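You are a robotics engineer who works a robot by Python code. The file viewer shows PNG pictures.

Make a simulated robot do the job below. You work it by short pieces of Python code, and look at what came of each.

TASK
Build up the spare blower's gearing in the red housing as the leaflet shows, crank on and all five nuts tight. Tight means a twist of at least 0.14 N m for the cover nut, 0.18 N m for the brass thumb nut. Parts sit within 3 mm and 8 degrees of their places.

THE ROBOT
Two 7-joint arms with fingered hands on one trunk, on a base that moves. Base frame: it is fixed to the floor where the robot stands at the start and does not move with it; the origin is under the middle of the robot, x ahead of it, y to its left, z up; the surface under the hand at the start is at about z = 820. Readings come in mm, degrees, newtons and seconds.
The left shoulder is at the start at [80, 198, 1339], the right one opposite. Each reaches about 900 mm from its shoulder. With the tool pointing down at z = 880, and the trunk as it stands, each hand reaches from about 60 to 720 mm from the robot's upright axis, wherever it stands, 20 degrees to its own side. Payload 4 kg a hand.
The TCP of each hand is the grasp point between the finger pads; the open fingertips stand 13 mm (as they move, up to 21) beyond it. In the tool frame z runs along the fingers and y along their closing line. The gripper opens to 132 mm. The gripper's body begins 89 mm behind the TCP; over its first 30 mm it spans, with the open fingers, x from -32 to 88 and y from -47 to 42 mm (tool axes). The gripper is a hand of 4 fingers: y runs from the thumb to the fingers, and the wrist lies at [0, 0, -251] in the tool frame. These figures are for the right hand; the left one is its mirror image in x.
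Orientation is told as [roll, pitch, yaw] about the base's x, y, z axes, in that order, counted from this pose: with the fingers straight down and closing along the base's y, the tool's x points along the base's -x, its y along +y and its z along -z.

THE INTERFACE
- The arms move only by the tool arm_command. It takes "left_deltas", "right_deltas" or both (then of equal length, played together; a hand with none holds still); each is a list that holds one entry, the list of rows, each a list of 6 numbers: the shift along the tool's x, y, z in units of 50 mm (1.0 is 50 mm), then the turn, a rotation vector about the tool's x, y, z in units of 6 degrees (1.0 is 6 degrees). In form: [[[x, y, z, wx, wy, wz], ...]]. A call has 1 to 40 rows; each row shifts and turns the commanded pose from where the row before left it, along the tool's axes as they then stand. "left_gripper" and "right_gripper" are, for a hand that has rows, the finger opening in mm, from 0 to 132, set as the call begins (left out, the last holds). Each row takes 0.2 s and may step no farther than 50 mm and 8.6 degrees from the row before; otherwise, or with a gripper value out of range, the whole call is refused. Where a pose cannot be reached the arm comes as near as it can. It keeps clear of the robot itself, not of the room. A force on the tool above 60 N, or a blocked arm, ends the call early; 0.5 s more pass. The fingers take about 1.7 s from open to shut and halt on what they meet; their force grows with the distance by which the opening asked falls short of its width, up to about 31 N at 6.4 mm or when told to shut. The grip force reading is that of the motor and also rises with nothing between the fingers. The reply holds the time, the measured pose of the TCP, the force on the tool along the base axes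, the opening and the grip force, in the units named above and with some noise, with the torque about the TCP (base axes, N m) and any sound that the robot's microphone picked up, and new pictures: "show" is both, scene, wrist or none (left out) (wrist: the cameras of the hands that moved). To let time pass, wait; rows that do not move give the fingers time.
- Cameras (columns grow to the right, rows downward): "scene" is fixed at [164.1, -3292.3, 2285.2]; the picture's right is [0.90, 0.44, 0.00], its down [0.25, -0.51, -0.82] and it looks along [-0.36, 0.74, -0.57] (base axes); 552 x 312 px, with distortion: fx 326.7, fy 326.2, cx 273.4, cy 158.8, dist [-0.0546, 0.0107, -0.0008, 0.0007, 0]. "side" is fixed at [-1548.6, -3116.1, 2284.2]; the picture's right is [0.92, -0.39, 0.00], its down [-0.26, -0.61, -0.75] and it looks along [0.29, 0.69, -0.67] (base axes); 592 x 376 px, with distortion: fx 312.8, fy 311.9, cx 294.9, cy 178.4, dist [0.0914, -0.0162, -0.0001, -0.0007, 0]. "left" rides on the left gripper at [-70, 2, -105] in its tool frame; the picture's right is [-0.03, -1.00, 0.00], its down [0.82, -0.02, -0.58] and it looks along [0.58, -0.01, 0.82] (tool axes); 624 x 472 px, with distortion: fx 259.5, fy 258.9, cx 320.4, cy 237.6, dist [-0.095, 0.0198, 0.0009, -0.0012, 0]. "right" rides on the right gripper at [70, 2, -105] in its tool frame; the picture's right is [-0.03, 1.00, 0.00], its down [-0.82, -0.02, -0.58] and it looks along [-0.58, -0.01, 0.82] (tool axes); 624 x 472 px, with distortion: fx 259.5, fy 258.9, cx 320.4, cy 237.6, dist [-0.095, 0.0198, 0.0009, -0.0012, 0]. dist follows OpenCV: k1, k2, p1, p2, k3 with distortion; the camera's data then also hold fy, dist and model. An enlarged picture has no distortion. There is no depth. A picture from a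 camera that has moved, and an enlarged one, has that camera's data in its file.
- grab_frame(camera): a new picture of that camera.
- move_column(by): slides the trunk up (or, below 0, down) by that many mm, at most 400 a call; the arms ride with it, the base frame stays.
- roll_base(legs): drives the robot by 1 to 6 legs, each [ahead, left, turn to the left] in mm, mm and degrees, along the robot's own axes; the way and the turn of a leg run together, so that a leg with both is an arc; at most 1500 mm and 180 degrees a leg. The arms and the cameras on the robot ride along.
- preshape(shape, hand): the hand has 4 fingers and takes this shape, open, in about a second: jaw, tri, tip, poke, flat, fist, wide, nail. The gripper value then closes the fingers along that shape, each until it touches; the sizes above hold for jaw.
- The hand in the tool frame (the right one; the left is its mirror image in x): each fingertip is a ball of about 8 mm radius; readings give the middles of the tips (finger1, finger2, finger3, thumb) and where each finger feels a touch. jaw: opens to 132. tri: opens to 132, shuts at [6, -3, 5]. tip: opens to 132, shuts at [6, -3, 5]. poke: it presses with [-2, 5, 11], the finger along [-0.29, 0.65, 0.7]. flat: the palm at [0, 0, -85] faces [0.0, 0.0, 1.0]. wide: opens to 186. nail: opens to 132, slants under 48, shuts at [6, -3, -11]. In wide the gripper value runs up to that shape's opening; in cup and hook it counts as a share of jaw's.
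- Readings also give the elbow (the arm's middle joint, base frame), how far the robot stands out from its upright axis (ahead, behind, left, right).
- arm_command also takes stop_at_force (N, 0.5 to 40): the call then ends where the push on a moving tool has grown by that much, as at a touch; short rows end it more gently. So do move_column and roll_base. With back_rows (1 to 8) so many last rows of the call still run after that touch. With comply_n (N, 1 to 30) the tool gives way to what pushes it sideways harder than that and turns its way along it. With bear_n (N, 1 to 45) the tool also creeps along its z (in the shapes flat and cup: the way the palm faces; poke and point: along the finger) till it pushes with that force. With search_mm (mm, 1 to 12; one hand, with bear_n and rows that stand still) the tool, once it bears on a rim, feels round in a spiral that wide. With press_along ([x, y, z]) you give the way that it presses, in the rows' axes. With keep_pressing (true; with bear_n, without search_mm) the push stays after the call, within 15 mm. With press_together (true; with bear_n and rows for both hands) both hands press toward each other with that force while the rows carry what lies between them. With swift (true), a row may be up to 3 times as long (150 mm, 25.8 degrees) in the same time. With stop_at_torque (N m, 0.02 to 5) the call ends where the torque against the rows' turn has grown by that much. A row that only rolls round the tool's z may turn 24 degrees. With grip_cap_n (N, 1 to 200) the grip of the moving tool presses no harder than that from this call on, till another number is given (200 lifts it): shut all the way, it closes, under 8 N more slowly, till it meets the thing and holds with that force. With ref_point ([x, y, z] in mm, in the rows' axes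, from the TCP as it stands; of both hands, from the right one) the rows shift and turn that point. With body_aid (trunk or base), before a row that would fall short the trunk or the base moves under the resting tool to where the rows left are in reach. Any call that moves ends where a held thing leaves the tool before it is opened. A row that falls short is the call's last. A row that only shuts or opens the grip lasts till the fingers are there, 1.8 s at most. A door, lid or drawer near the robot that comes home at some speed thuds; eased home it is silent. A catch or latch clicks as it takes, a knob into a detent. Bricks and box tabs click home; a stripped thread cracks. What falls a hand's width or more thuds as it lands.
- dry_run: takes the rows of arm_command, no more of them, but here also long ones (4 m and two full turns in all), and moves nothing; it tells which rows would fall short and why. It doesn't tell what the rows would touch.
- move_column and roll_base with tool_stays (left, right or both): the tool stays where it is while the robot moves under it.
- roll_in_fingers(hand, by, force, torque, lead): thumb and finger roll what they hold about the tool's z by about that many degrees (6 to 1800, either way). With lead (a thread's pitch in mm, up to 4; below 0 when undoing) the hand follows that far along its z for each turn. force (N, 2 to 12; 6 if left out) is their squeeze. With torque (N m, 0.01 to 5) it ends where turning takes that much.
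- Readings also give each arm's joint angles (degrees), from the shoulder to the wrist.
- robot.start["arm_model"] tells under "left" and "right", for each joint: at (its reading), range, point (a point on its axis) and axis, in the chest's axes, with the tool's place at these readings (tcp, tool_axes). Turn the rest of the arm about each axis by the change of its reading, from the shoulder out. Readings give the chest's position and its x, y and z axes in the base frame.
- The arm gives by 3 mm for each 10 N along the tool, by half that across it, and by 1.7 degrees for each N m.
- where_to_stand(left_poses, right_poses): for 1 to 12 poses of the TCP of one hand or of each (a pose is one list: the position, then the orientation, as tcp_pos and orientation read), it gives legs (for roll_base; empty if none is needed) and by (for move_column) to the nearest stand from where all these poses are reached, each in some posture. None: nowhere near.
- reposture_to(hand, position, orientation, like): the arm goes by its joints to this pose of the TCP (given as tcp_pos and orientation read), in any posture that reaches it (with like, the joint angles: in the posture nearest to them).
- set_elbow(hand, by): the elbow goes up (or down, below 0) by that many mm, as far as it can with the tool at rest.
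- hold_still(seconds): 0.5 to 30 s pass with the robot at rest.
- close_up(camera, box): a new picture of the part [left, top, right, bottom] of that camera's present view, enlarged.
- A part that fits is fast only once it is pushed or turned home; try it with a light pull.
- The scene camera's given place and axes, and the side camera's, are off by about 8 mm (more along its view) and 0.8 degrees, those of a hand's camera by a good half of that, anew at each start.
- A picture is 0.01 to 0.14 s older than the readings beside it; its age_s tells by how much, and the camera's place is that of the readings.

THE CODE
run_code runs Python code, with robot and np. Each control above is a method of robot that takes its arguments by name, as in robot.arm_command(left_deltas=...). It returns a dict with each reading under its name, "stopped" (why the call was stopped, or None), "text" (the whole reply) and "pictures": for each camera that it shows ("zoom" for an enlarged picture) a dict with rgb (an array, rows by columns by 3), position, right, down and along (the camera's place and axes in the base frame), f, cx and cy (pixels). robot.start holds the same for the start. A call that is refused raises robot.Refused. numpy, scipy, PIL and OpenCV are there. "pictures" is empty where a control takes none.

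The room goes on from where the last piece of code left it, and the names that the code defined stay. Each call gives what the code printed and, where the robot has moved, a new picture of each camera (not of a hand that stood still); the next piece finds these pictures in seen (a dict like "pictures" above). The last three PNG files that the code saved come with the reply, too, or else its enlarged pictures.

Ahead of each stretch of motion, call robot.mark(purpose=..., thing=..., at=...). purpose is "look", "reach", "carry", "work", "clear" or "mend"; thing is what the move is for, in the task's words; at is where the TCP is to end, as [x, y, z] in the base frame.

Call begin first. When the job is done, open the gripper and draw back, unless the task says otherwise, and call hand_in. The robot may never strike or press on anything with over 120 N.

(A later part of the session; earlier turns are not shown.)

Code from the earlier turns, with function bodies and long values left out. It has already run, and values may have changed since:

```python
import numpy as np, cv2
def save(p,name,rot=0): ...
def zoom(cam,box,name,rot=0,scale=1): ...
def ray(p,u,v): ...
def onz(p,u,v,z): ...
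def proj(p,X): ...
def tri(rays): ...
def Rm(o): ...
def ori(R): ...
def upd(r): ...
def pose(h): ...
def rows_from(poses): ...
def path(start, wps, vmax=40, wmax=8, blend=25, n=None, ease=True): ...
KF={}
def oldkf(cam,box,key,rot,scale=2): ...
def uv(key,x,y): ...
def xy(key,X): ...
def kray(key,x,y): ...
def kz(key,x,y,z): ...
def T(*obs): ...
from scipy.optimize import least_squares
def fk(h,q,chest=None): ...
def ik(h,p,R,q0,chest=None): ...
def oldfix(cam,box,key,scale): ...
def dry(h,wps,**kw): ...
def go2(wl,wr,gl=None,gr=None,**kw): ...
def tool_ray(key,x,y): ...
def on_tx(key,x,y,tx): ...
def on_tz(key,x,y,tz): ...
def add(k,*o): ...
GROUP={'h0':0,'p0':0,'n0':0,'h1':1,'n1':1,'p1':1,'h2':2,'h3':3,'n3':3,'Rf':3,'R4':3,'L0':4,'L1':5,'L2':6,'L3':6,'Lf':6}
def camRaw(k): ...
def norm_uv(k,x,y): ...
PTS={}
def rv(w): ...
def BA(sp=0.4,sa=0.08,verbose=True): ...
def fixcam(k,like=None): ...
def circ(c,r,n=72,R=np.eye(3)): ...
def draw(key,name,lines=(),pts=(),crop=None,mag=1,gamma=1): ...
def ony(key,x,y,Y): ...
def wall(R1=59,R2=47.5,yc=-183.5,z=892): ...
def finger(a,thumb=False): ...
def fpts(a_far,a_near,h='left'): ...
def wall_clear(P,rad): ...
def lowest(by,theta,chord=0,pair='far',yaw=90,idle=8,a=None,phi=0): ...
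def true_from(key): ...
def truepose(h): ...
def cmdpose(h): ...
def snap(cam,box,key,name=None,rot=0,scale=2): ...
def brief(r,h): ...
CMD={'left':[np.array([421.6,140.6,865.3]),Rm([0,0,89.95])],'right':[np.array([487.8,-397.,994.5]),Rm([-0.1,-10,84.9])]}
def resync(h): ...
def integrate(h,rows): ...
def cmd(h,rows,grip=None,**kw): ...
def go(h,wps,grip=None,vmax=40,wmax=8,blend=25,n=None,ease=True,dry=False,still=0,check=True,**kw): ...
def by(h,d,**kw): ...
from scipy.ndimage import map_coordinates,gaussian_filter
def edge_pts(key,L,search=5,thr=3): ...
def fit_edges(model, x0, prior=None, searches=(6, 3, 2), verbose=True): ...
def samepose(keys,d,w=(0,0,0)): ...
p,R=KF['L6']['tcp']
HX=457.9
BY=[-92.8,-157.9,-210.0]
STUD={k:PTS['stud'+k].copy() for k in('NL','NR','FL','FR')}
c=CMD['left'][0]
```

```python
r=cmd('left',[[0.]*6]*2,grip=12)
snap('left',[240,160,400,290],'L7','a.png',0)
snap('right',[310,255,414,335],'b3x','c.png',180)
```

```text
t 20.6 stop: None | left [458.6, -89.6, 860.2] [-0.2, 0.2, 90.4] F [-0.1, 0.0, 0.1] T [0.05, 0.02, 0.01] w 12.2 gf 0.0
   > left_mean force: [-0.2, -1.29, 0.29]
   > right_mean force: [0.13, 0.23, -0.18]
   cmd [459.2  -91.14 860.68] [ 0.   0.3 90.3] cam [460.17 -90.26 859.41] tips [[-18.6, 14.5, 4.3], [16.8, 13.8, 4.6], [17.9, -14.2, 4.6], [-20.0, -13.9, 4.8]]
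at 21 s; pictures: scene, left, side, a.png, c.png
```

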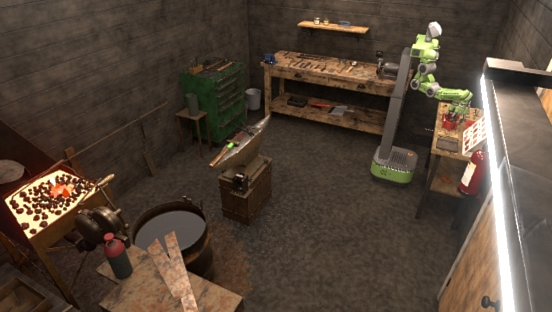

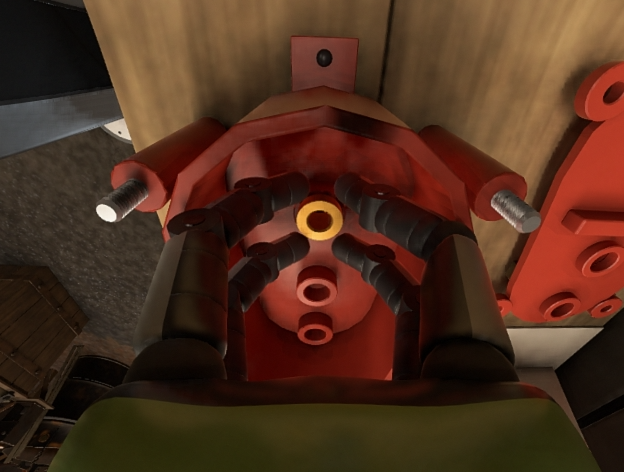

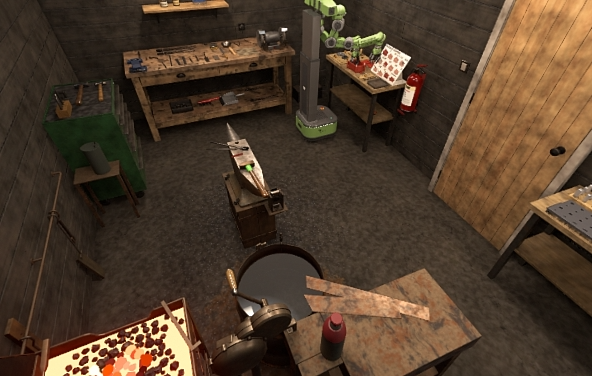

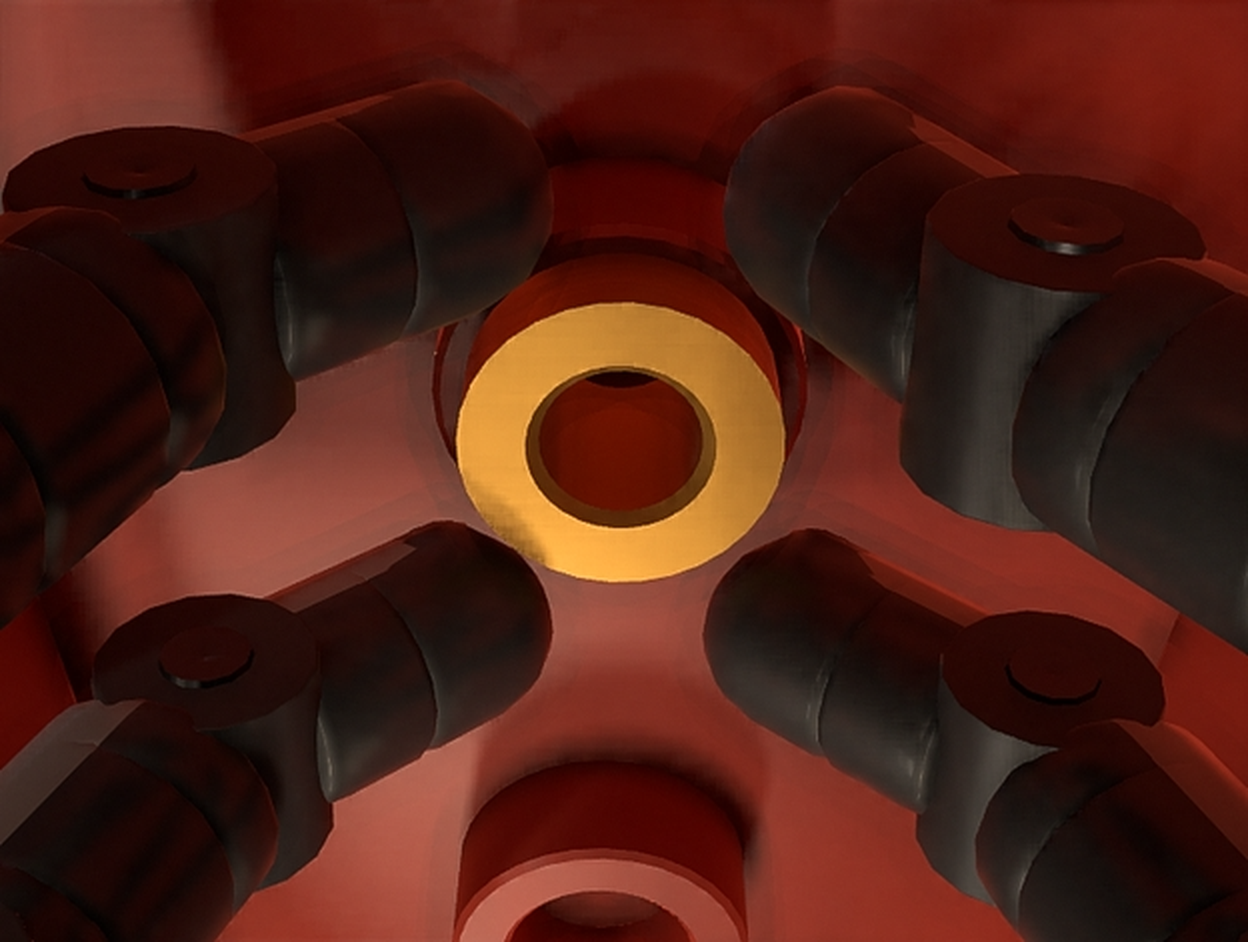

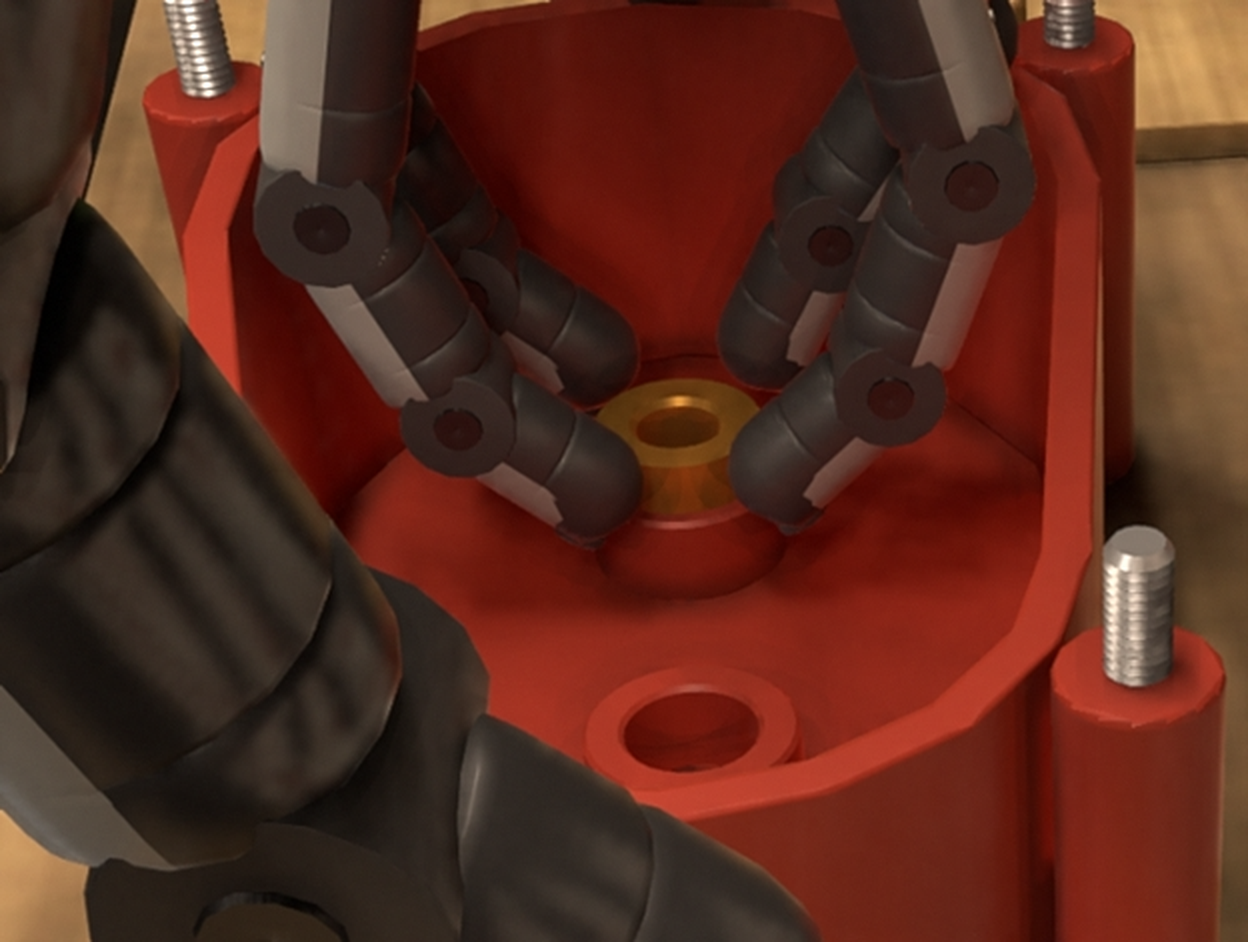

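```python
print(T(('L7',621,446),('b3x',678,426)))
def blendsync(h,w=.5):
    a=pose(h)[0];b=truepose(h)[0];CMD[h][0]=CMD[h][0]*(1-w)+w*(a+b)/2
CMD['left']=[np.array([458.6,-90.,860.]),Rm([0,0.1,90.2])]
robot.mark(purpose='reach',thing='second brass bush',at=[491.5,119.4,851])
r=go('left',[([458.6,-90,922],None),([485,80,922],[0,0,90]),([491.5,119.4,876],None)],grip=18,blend=22,still=3)
snap('left',[240,130,400,280],'L8','a.png',0)
```

```text
(array([459.21, -91.61, 853.83]), [0.15, 0.15])
t 23.1 stop: None | left [492.6, 120.1, 877.3] [-0.1, 0.1, 89.9] F [-0.1, 0.9, 0.6] T [-0.01, 0.01, 0.01] w 17.9 gf 0.0
   > left_mean force: [-0.03, -0.12, 0.14]
   > right_mean force: [0.1, 0.44, -0.36]
   cmd [491.5 119.4 876. ] [ 0.  0. 90.] cam [491.56 120.19 876.63] tips [[-18.2, 17.5, 4.9], [17.9, 16.4, 5.6], [17.7, -18.2, 4.8], [-18.7, -16.3, 5.6]]
at 23 s; pictures: scene, left, side, a.png
```

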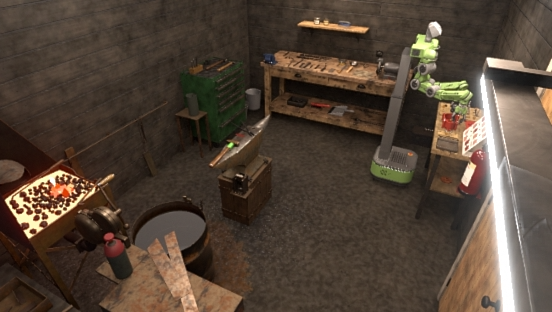

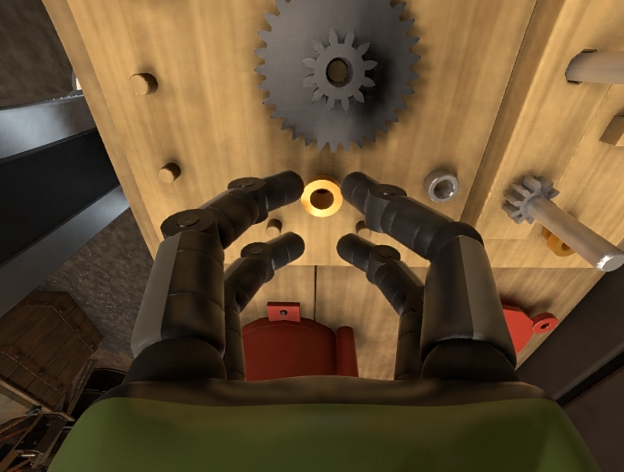

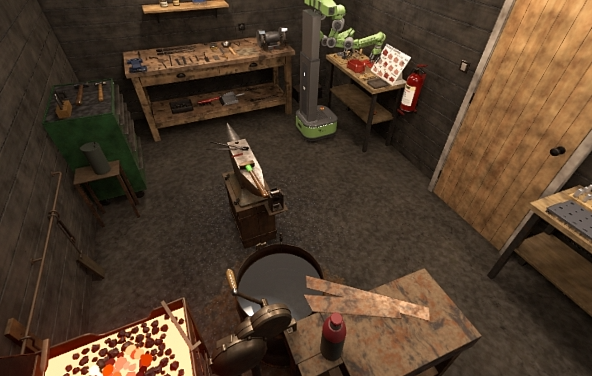

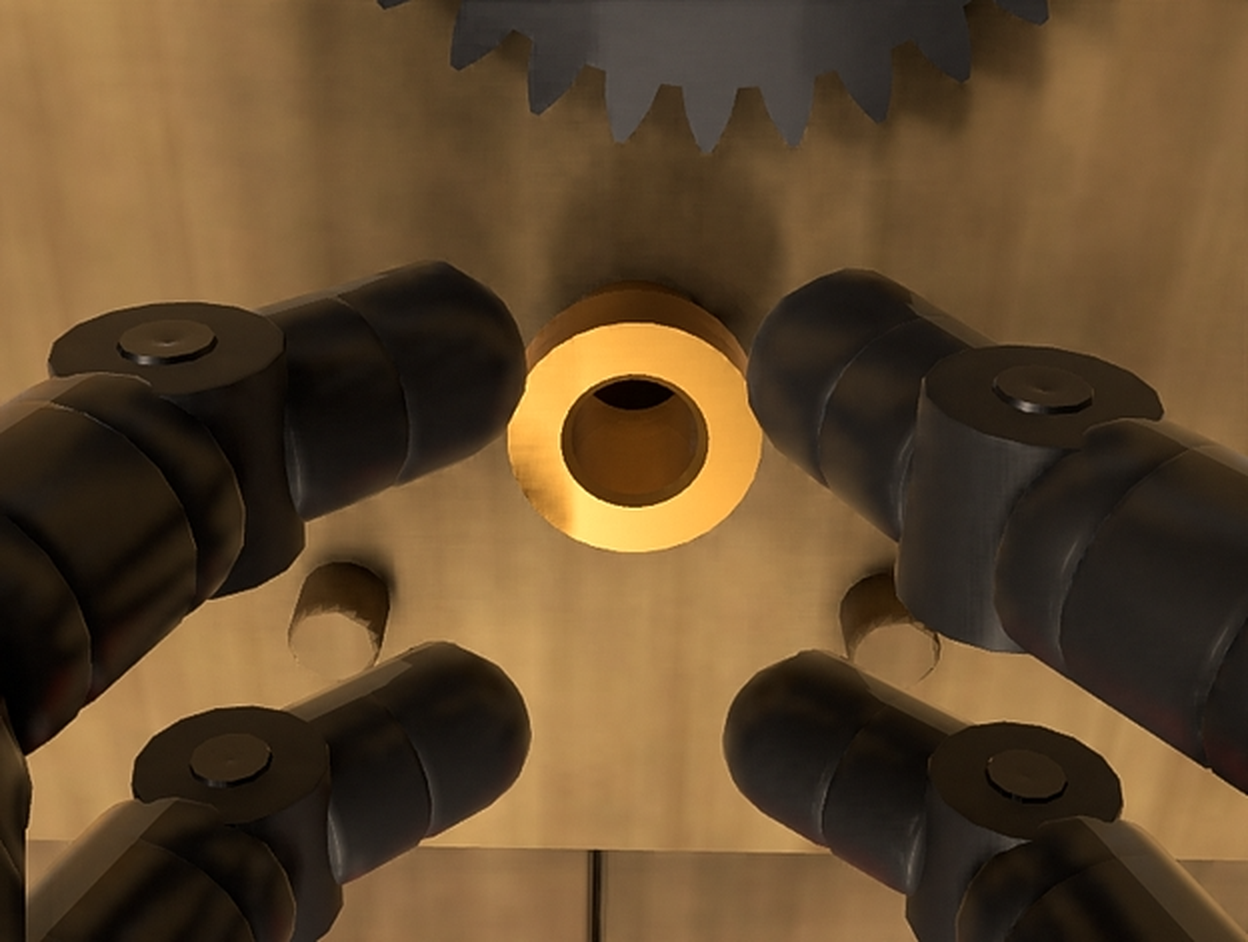

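```python
def fit_ring(key,c0,radii,prior=(20,20,20),searches=(10,5,2)):
    return fit_edges(lambda x:[(key,circ(x,r)) for r in radii],c0,prior,searches)
def rel(key,X): return np.array(X)-KF[key]['tcp'][0]
b=fit_ring('L8',kz('L8',635,440,848),(12.5,7.15)); print(b,rel('L8',b))
b=fit_ring('L8',kz('L8',635,440,848),(12.5,7.15),prior=(20,20,.02)); d=rel('L8',b);print(b,d)
snap('left',[250,0,430,160],'Lcg');snap('left',[480,150,624,290],'Lpin')
r=by('left',d+[0,0,2.0],vmax=15)
r=cmd('left',[[0.]*6],grip=0,grip_cap_n=10)
robot.mark(purpose='carry',thing='second brass bush',at=[HX,BY[1],857])
c=CMD['left'][0]
r=go('left',[(c+[0,0,25],None),([482,85,925],None),([HX,BY[1]+6,925],None),([HX,BY[1],878],None)],blend=20,still=4)
snap('left',[230,60,410,330],'L9','a.png',0)
snap('right',[310,255,414,335],'b4','c.png',180)
```

```text
fit [492.08 120.23 848.45] inliers 138 / 144
[492.08 120.23 848.45] [  0.51   0.05 -28.18]
   fit [492.08 119.99 848.  ] inliers 131 / 144
[492.08 119.99 848.  ] [  0.52  -0.19 -28.63]
t 24.3 stop: None | left [493.3, 118.5, 850.0] [0.0, 0.1, 89.9] F [0.3, -0.5, -0.7] T [-0.01, 0.01, -0.01] w 17.9 gf 0.0
   cmd [492.02 119.21 849.37] [ 0.  0. 90.] cam [492.21 118.85 850.04] tips [[-18.2, 17.5, 4.9], [17.9, 16.4, 5.6], [17.7, -18.2, 4.8], [-18.7, -16.3, 5.6]]
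t 25.7 stop: None | left [493.3, 118.5, 849.8] [0.0, 0.1, 89.9] F [-0.3, -0.4, 0.0] T [0.04, -0.01, 0.01] w 0.0 gf 9.8
   > left_mean force: [-0.05, -0.15, 0.17]
   > right_mean force: [0.09, 0.1, 0.16]
   cmd [492.02 119.21 849.37] [ 0.  0. 90.] cam [492.16 118.92 849.86] tips [[-17.3, 5.6, 5.0], [17.8, 5.3, 4.9], [16.8, -5.9, 4.8], [-19.0, -5.2, 4.8]]
t 28.8 stop: None | left [458.2, -158.3, 875.6] [0.0, 0.1, 89.9] F [0.1, 0.1, 0.3] T [0.01, -0.01, 0.01] w 0.0 gf 10.1
   > left_mean force: [0.22, -0.26, -0.76]
   > right_mean force: [-0.12, -0.06, 0.15]
   cmd [ 457.9 -157.9  878. ] [ 0.  0. 90.] cam [ 458.17 -157.65  875.48] tips [[-17.3, 5.6, 5.0], [17.8, 5.3, 4.9], [16.8, -5.9, 4.8], [-19.0, -5.2, 4.8]]
at 29 s; pictures: scene, left, side, a.png, c.png
```

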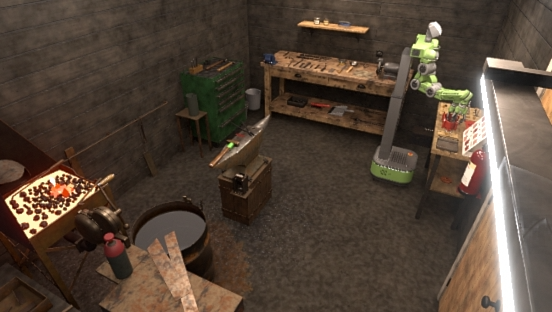

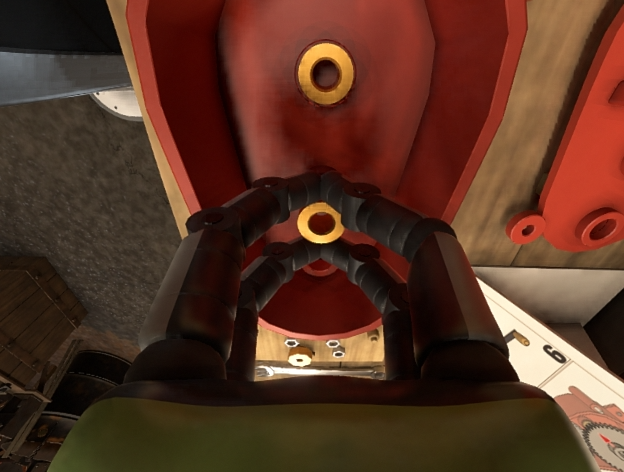

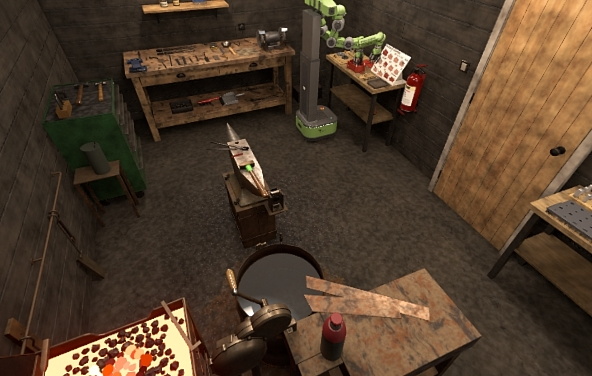

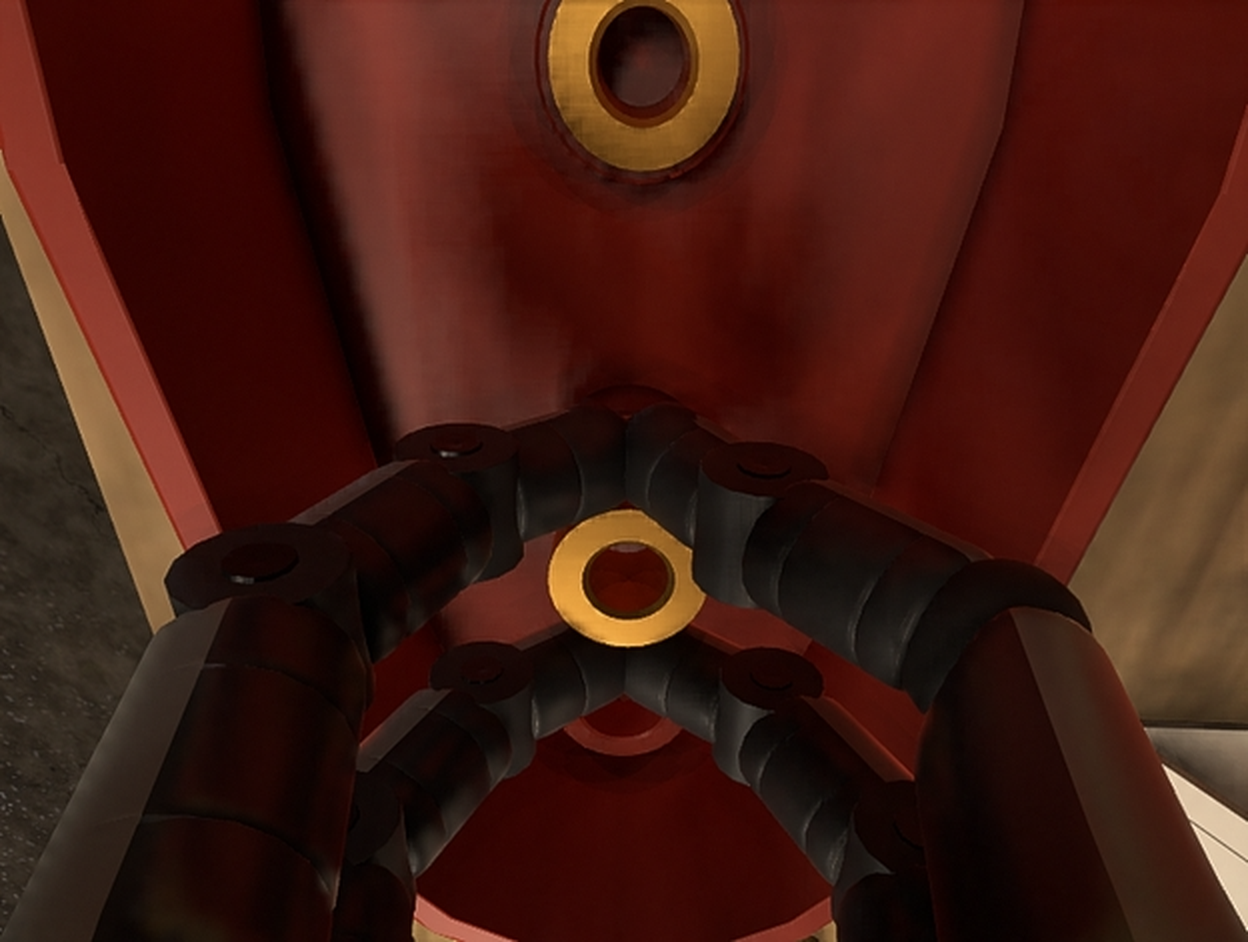

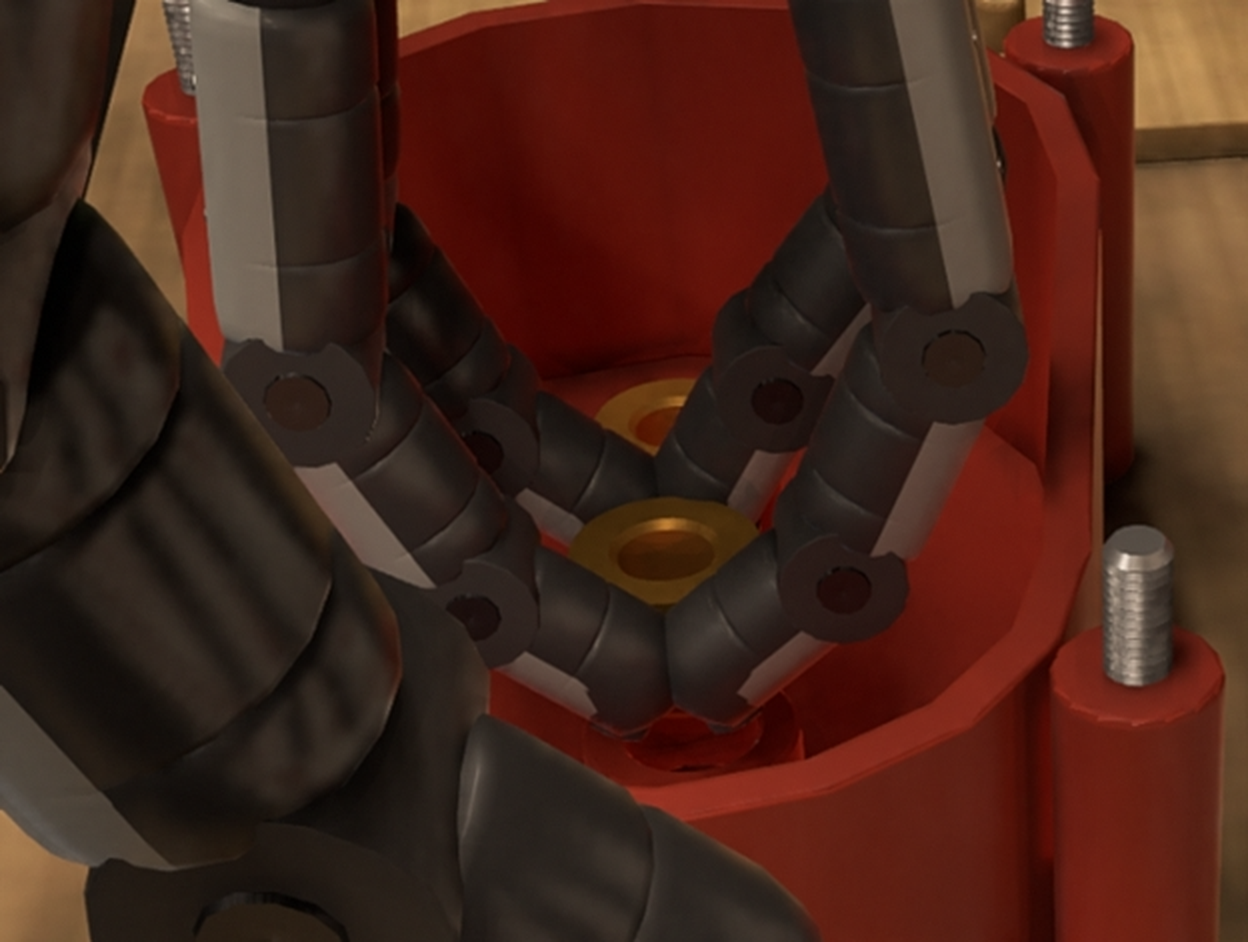

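```python
snap('left',[264,25,390,120],'La')
b1=fit_ring('La',kz('L9',643,62,853.7),(12.5,7.15));
b1=fit_ring('La',kz('L9',643,62,853.7),(12.5,7.15),prior=(20,20,.02))
snap('left',[264,180,380,266],'Lb')
p,R=KF['Lb']['tcp'];hb=fit_ring('Lb',p+R@[0,0,2],(12.5,7.15));print('in tool',R.T@(hb-p))
print('held rel to bush1',hb-b1,'want',BY[1]-BY[0])
print(T(('L9',628,579),('b4',665,553)))
```

```text
fit [458.95 -91.66 852.23] inliers 84 / 149
   fit [458.91 -91.56 853.7 ] inliers 76 / 120
   fit [ 458.31 -157.4   875.05] inliers 93 / 131
in tool [-0.25 -0.14  0.43]
held rel to bush1 [ -0.6  -65.85  21.35] want -65.10000000000001
(array([ 458.15, -157.82,  873.59]), [0.05, 0.05])
at 29 s; pictures: 154_zoom.png, 155_zoom.png
```

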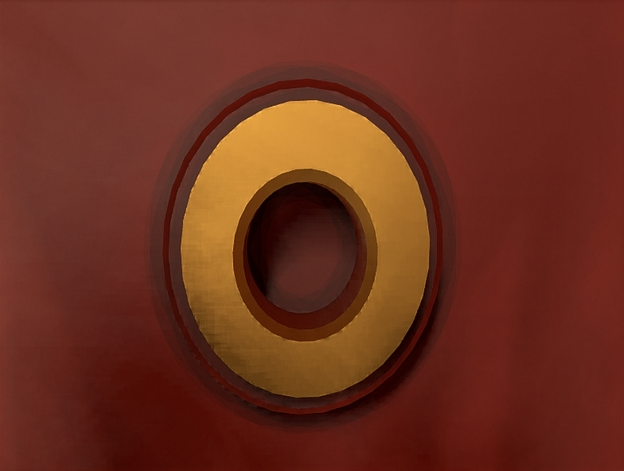

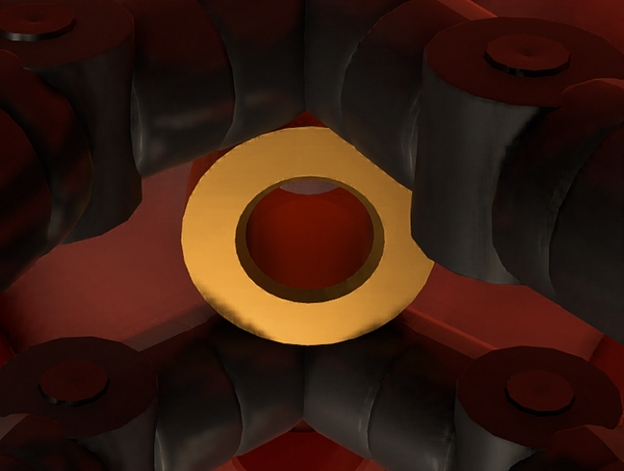

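```python
c=CMD['left'][0]
r=go('left',[(c+[.4,.5,-5],None),(c+[.4,.5,-17],None)],vmax=5,blend=2,stop_at_force=6)
snap('left',[264,180,380,266],'Lb','b.png')
r=cmd('left',[[0.]*6]*2,grip=9)
snap('left',[240,160,400,290],'L7','a.png',0)
snap('right',[310,255,414,335],'b3x','c.png',180)
```

```text
t 30.3 stop: None | left [459.1, -158.3, 861.4] [0.0, 0.1, 89.9] F [-0.7, 1.1, -0.2] T [0.03, 0.01, -0.01] w 0.0 gf 9.4
   cmd [ 458.3 -157.4  861. ] [ 0.  0. 90.] cam [ 458.63 -156.97  860.59] tips [[-17.3, 5.6, 5.0], [17.8, 5.3, 4.9], [16.8, -5.9, 4.8], [-19.0, -5.2, 4.8]]
t 31.8 stop: None | left [458.7, -158.7, 861.8] [-0.1, 0.1, 89.9] F [-0.2, -0.2, 0.6] T [0.01, -0.04, 0.06] w 9.5 gf 0.1
   > left_mean force: [-0.22, 0.21, 0.03]
   > left_touch: [-, [19.0, 46.8, -31.3], [19.2, -46.8, -31.7], -]
   > right_mean force: [0.1, 0.18, 0.07]
   cmd [ 458.3 -157.4  861. ] [ 0.  0. 90.] cam [ 458.3  -157.37  861.05] tips [[-17.6, 13.1, 5.0], [18.3, 12.3, 4.7], [18.9, -12.2, 4.7], [-17.8, -13.3, 5.6]]
at 32 s; pictures: scene, left, side, b.png, a.png, c.png
```

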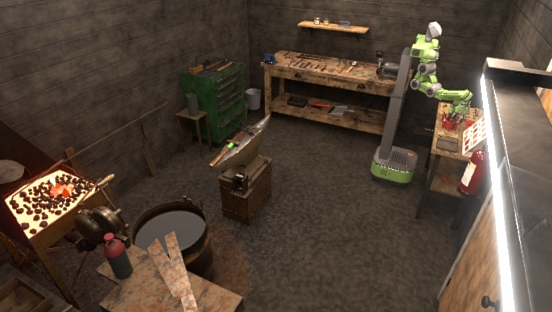

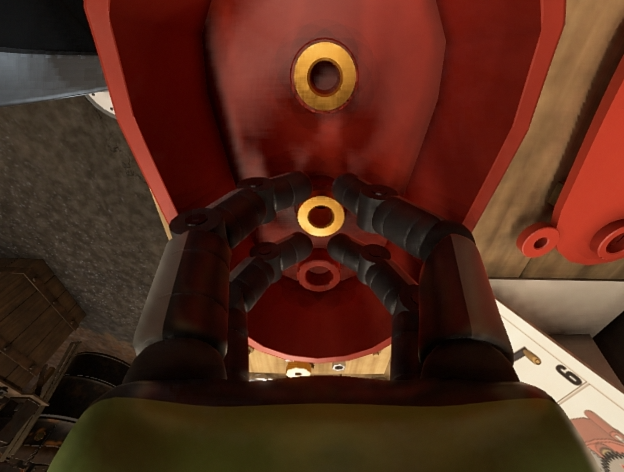

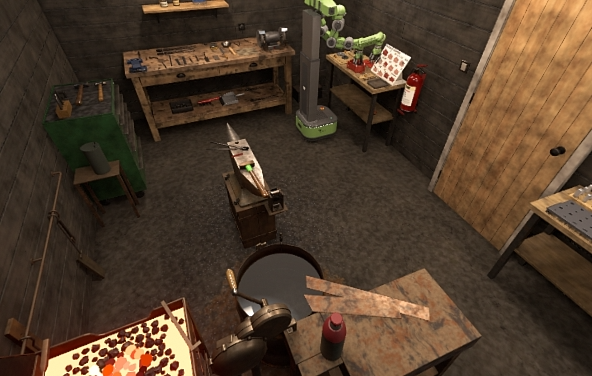

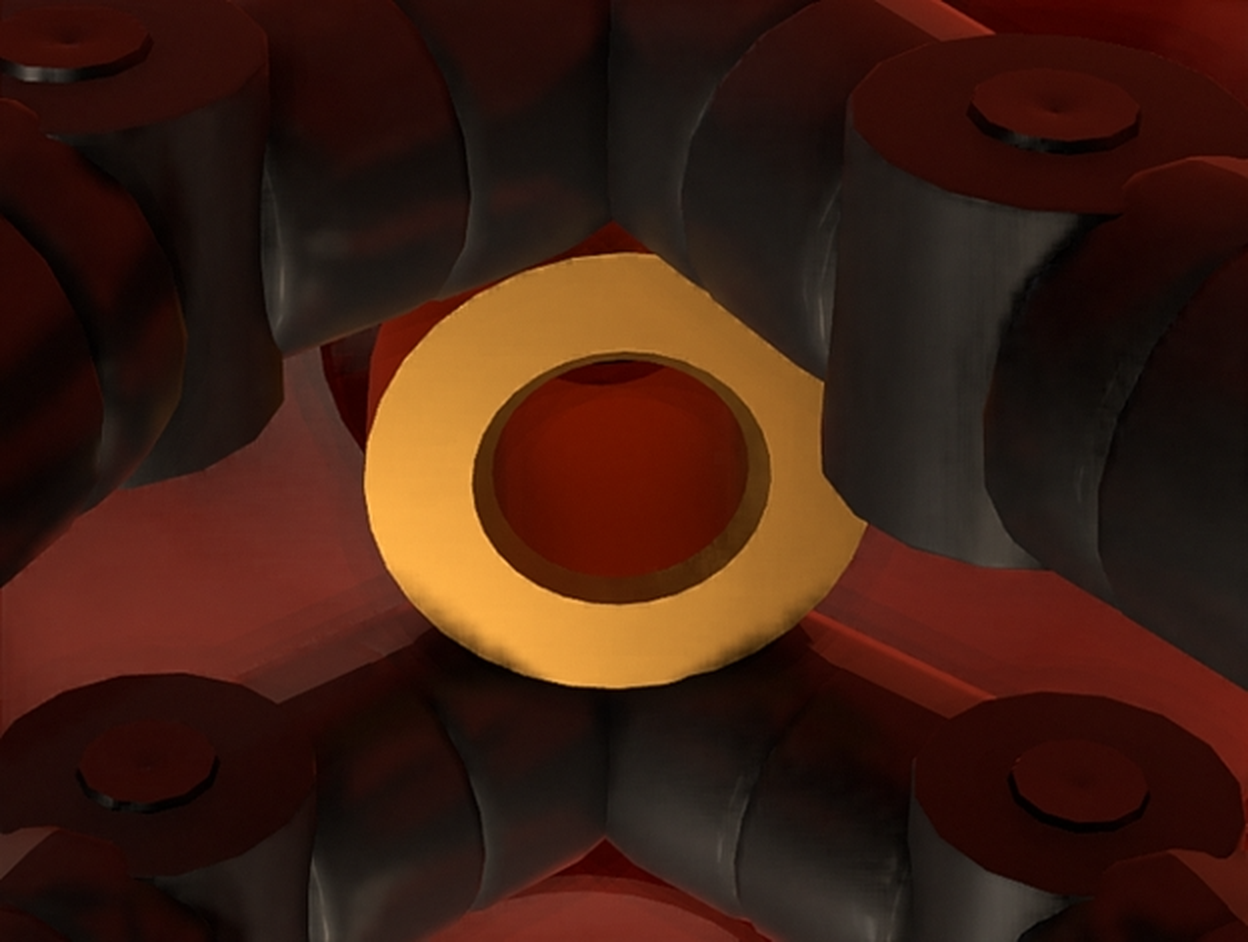

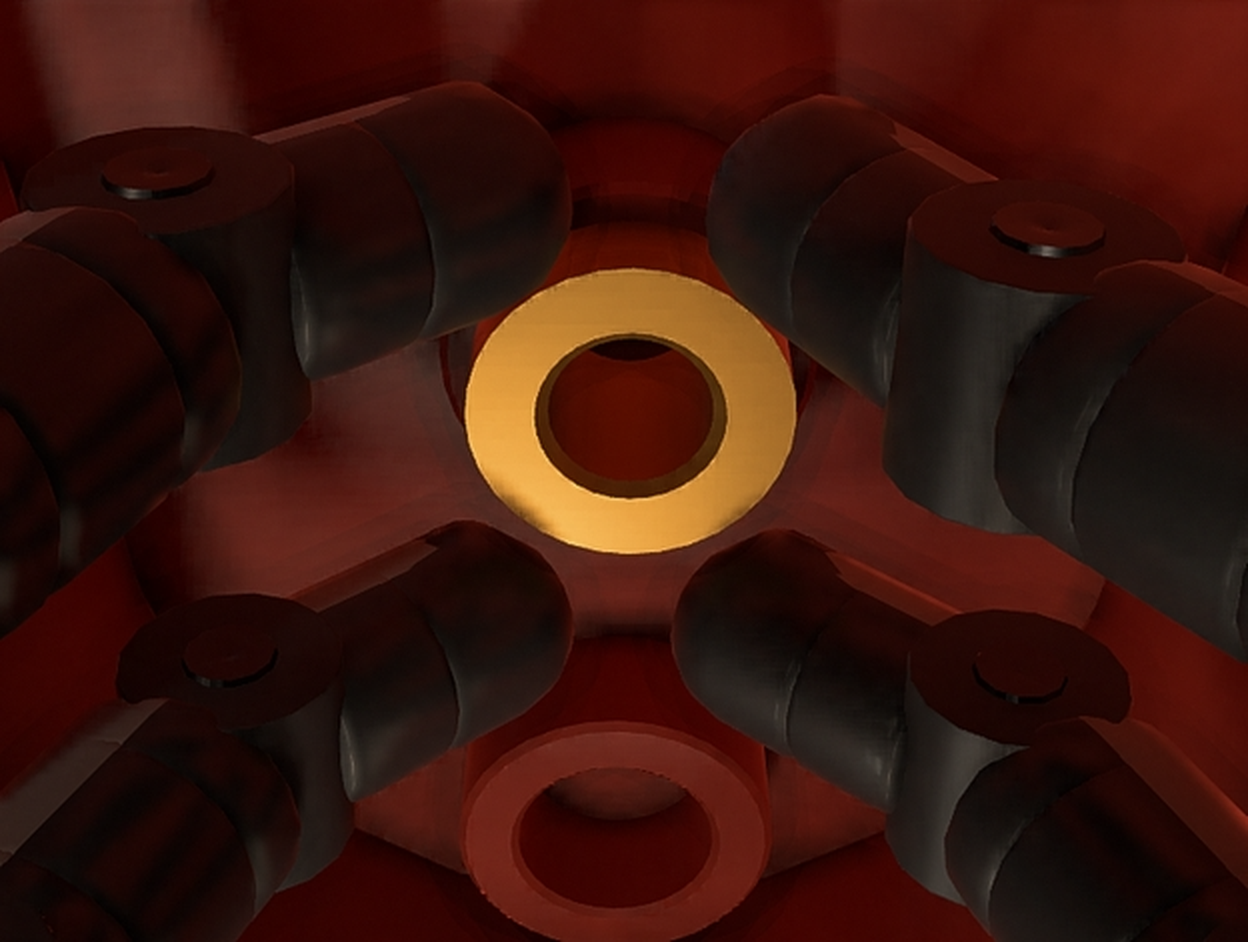

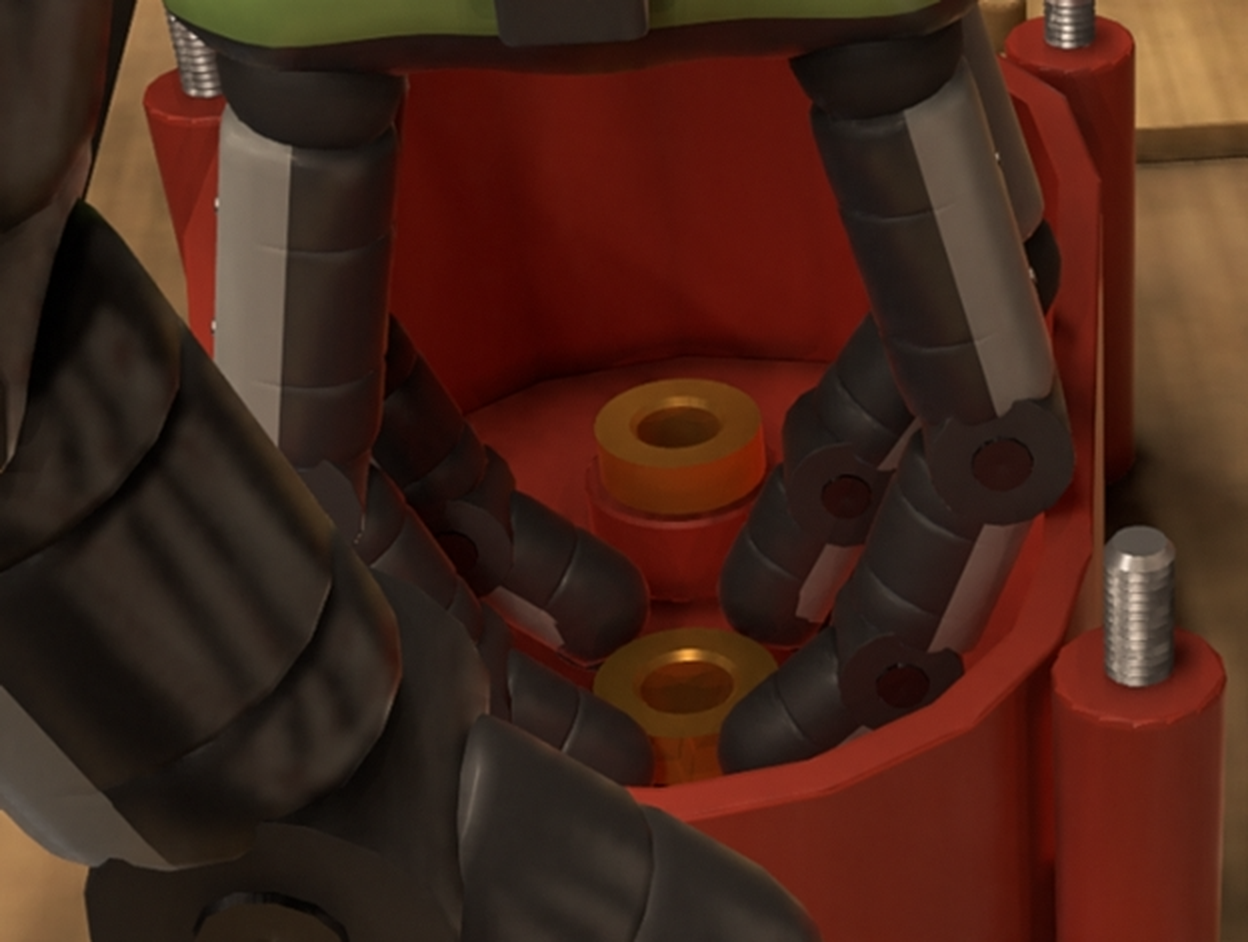

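```python
snap('left',[264,25,390,120],'La');snap('left',[264,180,380,300],'Lb')
b1=fit_ring('La',[458.5,-92,853.7],(12.5,7.15),prior=(20,20,.02))
b2=fit_ring('Lb',[458.3,-157.4,853.7],(12.5,7.15),prior=(20,20,.02))
b3=fit_ring('Lb',kz('L7',613,838,845.7),(10,),prior=(20,20,.02),searches=(4,3,2))
print(b2-b1,b3-b2)
draw('Lb','a.png',[circ(b2,12.5),circ(b2,7.15),circ(b3,10),circ(b3,14.2)])
def lowest2(theta,chord,margin=.7,idle=5.5):
    a=np.sqrt(20.0**2-chord**2)
    R=rv([-theta,0,0])@Rm([0,0,90]);Pt,rad=fpts(a,idle)
    for z in np.arange(900,845,-.25):
        P=(Pt-[18,0,5])@R.T+[HX,BY[2]+chord,z]
        if wall_clear(P,rad).min()<margin: return float(z)
for th in(0,8,12,16,20): print(th,[lowest2(th,c) for c in(0,6,8,9,10,11,12)])
OBST={'peg':[(393.2,y,5,836) for y in(77,129,181,285,337)]+[(457.8,86.4,5,836),(523,86.5,5,837)],'black':[(411,280.5,12.5,843)],'cg':[(498,186.5,41.5,838),(498,186.5,15.5,853.5)],'big':[(500,295,54.5,838),(500,295,15,852)]}
def obst_clear(P,rad,skip=()):
    out={'board':(P[:,2]-rad-np.where(P[:,0]>356,828,820)).min()}
    for k,L in OBST.items():
        if k in skip: continue
        out[k]=min((np.hypot(np.maximum(np.hypot(P[:,0]-x,P[:,1]-y)-r_,0),np.maximum(P[:,2]-z,0))-rad).min() for x,y,r_,z in L)
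    return {k:round(float(v),1) for k,v in out.items()}
TH=14;CH=10
def pinch_pose(top,yaw,dz=-.5):
    Z=rv([0,0,yaw-90]);R=Z@rv([-TH,0,0])@Rm([0,0,90])
    return np.array(top)+Z@[0,CH,dz]-R@[18,0,5],R
for yaw in(120,135,150,165,180):
    p,R=pinch_pose([394.1,232.6,848],yaw)
    print(yaw,p,[obst_clear(fpts(a,b)[0]@R.T+p,fpts(a,b)[1]) for a,b in((21,21),(17,12),(17,5.5))])
    go('left',[([458.3,-157.4,922],None),([440,60,925],None),(p+[0,0,35],R),(p,R)],dry=True)
```

```text
fit [458.24 -91.57 853.7 ] inliers 62 / 128
   fit [ 458.15 -157.32  853.7 ] inliers 137 / 148
   fit [ 457.64 -208.3   845.7 ] inliers 20 / 35
[ -0.1  -65.75   0.  ] [ -0.51 -50.98  -8.  ]
0 [886.25, 881.25, 879.0, 876.5, 874.25, 872.0, 869.75]
8 [884.75, 880.0, 876.0, 873.75, 871.5, 869.25, 867.25]
12 [884.25, 879.25, 874.5, 872.25, 870.25, 868.25, 866.25]
16 [883.5, 878.25, 873.5, 871.5, 869.5, 867.75, 866.0]
20 [883.0, 876.75, 872.5, 870.75, 869.0, 867.5, 866.0]
120 [379.76 257.43 848.  ] [{'board': 2.8, 'peg': -5.2, 'black': -0.1, 'cg': 62.9, 'big': 33.8}, {'board': 2.8, 'peg': 0.8, 'black': 6.6, 'cg': 64.5, 'big': 36.8}, {'board': 2.8, 'peg': 6.5, 'black': 9.8, 'cg': 64.5, 'big': 36.8}]
15 rows; every row is in reach
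135 [373.82 252.88 848.  ] [{'board': 2.8, 'peg': 4.4, 'black': 6.1, 'cg': 68.8, 'big': 39.0}, {'board': 2.8, 'peg': 12.1, 'black': 8.7, 'cg': 69.6, 'big': 41.8}, {'board': 2.8, 'peg': 17.6, 'black': 8.7, 'cg': 69.6, 'big': 41.8}]
16 rows; every row is in reach
150 [369.27 246.94 848.  ] [{'board': 2.8, 'peg': 17.0, 'black': 7.3, 'cg': 74.4, 'big': 46.4}, {'board': 2.8, 'peg': 20.2, 'black': 10.2, 'cg': 74.2, 'big': 48.7}, {'board': 2.8, 'peg': 20.2, 'black': 10.2, 'cg': 74.2, 'big': 48.7}]
18 rows; every row is in reach
165 [366.4  240.02 848.  ] [{'board': 2.8, 'peg': 17.9, 'black': 11.3, 'cg': 73.4, 'big': 54.7}, {'board': 10.8, 'peg': 20.7, 'black': 14.1, 'cg': 73.3, 'big': 56.7}, {'board': 10.8, 'peg': 20.7, 'black': 14.1, 'cg': 73.3, 'big': 56.7}]
19 rows; left hand would fall short: row 18, 19 (row 18: the arm would meet the robot's body; short by 19.0 mm and 2.0 degrees; the last pose is in reach with the trunk moved by -50.0 mm; with body_aid the robot looks for a place from which the rows are in reach)
180 [365.43 232.6  848.  ] [{'board': 10.8, 'peg': 20.3, 'black': 17.3, 'cg': 67.7, 'big': 61.2}, {'board': 10.8, 'peg': 23.2, 'black': 19.6, 'cg': 68.6, 'big': 62.6}, {'board': 10.8, 'peg': 23.2, 'black': 19.6, 'cg': 68.6, 'big': 62.6}]
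21 rows; left hand would fall short: row 19, 20 (row 19: the arm would meet the robot's body; short by 16.0 mm and 7.0 degrees; the last pose is in reach with the trunk moved by -100.0 mm; with body_aid the robot looks for a place from which the rows are in reach)
at 32 s; pictures: scene, side, a.png
```

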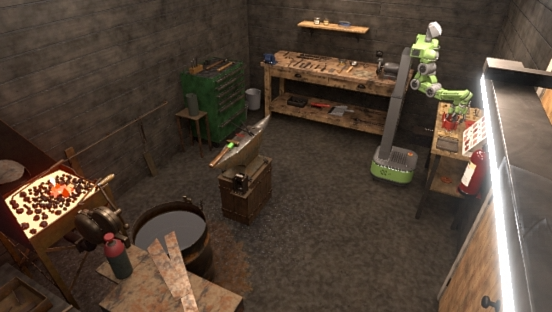

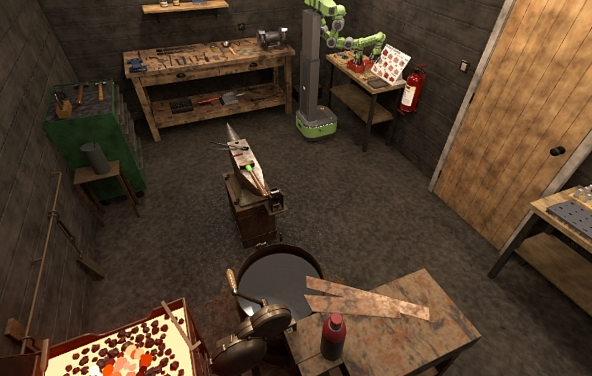

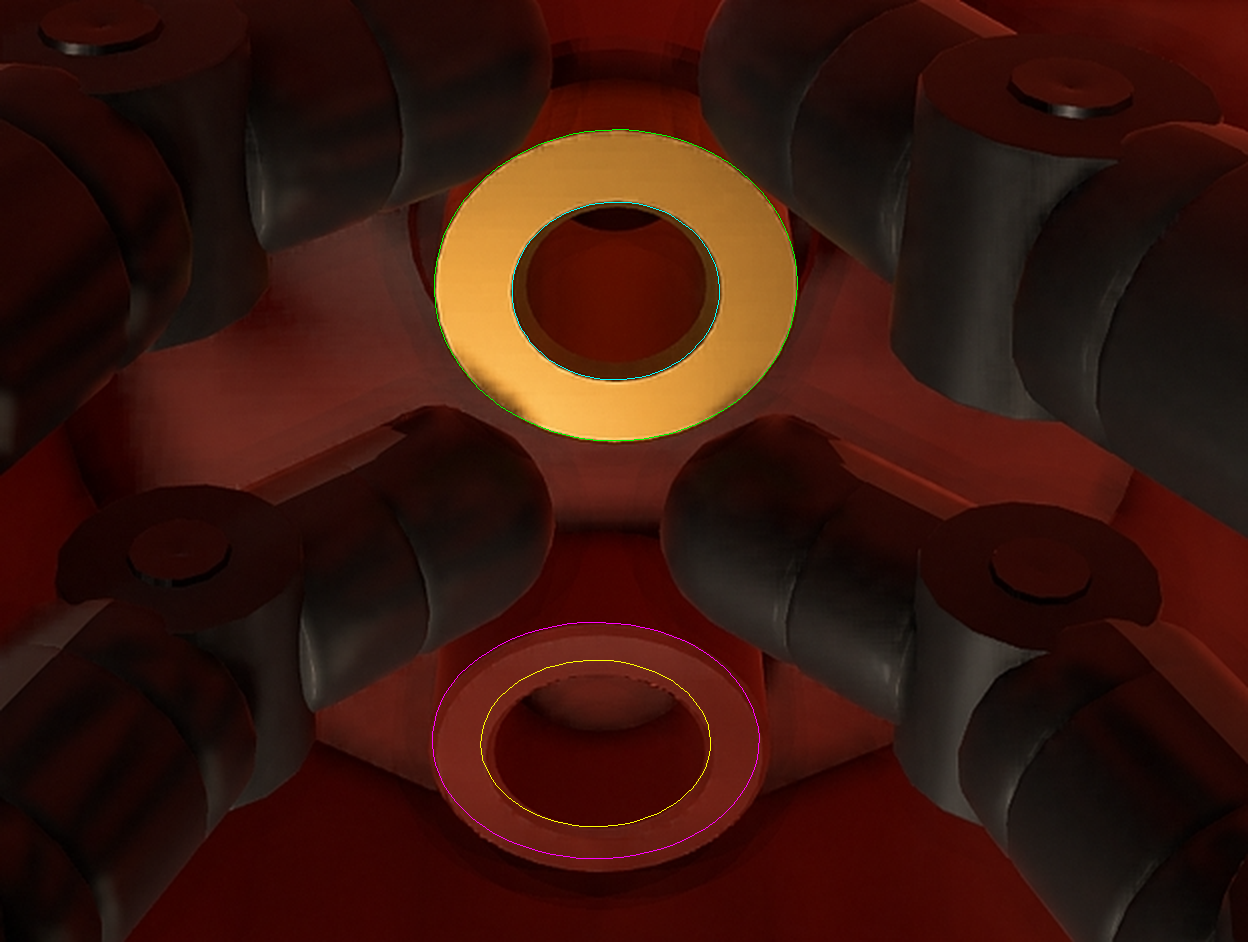

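```python
b3=fit_ring('Lb',[457.7,-209.8,845.7],(10,13.7),prior=(20,20,.02),searches=(3,2,1.5));print(b3-b2)
draw('Lb','b.png',[circ(b3,10),circ(b3,13.7)],crop=(380,580,820,900),mag=2,gamma=.6)
robot.mark(purpose='clear',thing='second brass bush',at=[458.3,-157.4,900])
r=go('left',[([458.3,-157.4,885],None)],ease=False,n=1)
p,R=pinch_pose([394.1,232.6,848],138)
robot.mark(purpose='reach',thing='third brass bush',at=list(p))
r=go('left',[([458.3,-150,922],None),([440,60,925],None),(p+[0,0,45],R),(p+[0,0,22],R)],grip=27,still=4)
snap('left',[240,150,400,300],'L10','a.png',0)
```

```text
fit [ 457.97 -209.86  845.7 ] inliers 59 / 70
[ -0.18 -52.54  -8.  ]
t 32.5 stop: None | left [460.4, -157.2, 884.4] [-0.1, 0.2, 89.9] F [-0.1, -0.8, -0.1] T [0.05, 0.03, -0.02] w 10.5 gf 0.0
   cmd [ 458.3 -157.4  885. ] [ 0.  0. 90.] cam [ 458.46 -157.51  884.43] tips [[-17.6, 13.1, 5.0], [18.3, 13.2, 5.3], [17.5, -13.1, 4.9], [-17.8, -13.3, 5.6]]
t 36.8 stop: None | left [374.5, 252.6, 870.0] [-0.1, 14.3, 137.9] F [0.4, 0.1, 0.6] T [0.0, 0.01, 0.02] w 27.2 gf 0.1
   > left_mean force: [-0.25, -0.18, -0.41]
   > right_mean force: [0.28, 0.14, 0.02]
   cmd [372.79 251.79 870.  ] [  0.  14. 138.] cam [374.78 253.72 869.15] tips [[-17.6, 20.8, 5.5], [17.8, 21.2, 6.2], [17.9, -20.1, 4.9], [-17.1, -21.2, 5.1]]
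at 37 s; pictures: scene, left, side, b.png, a.png
```

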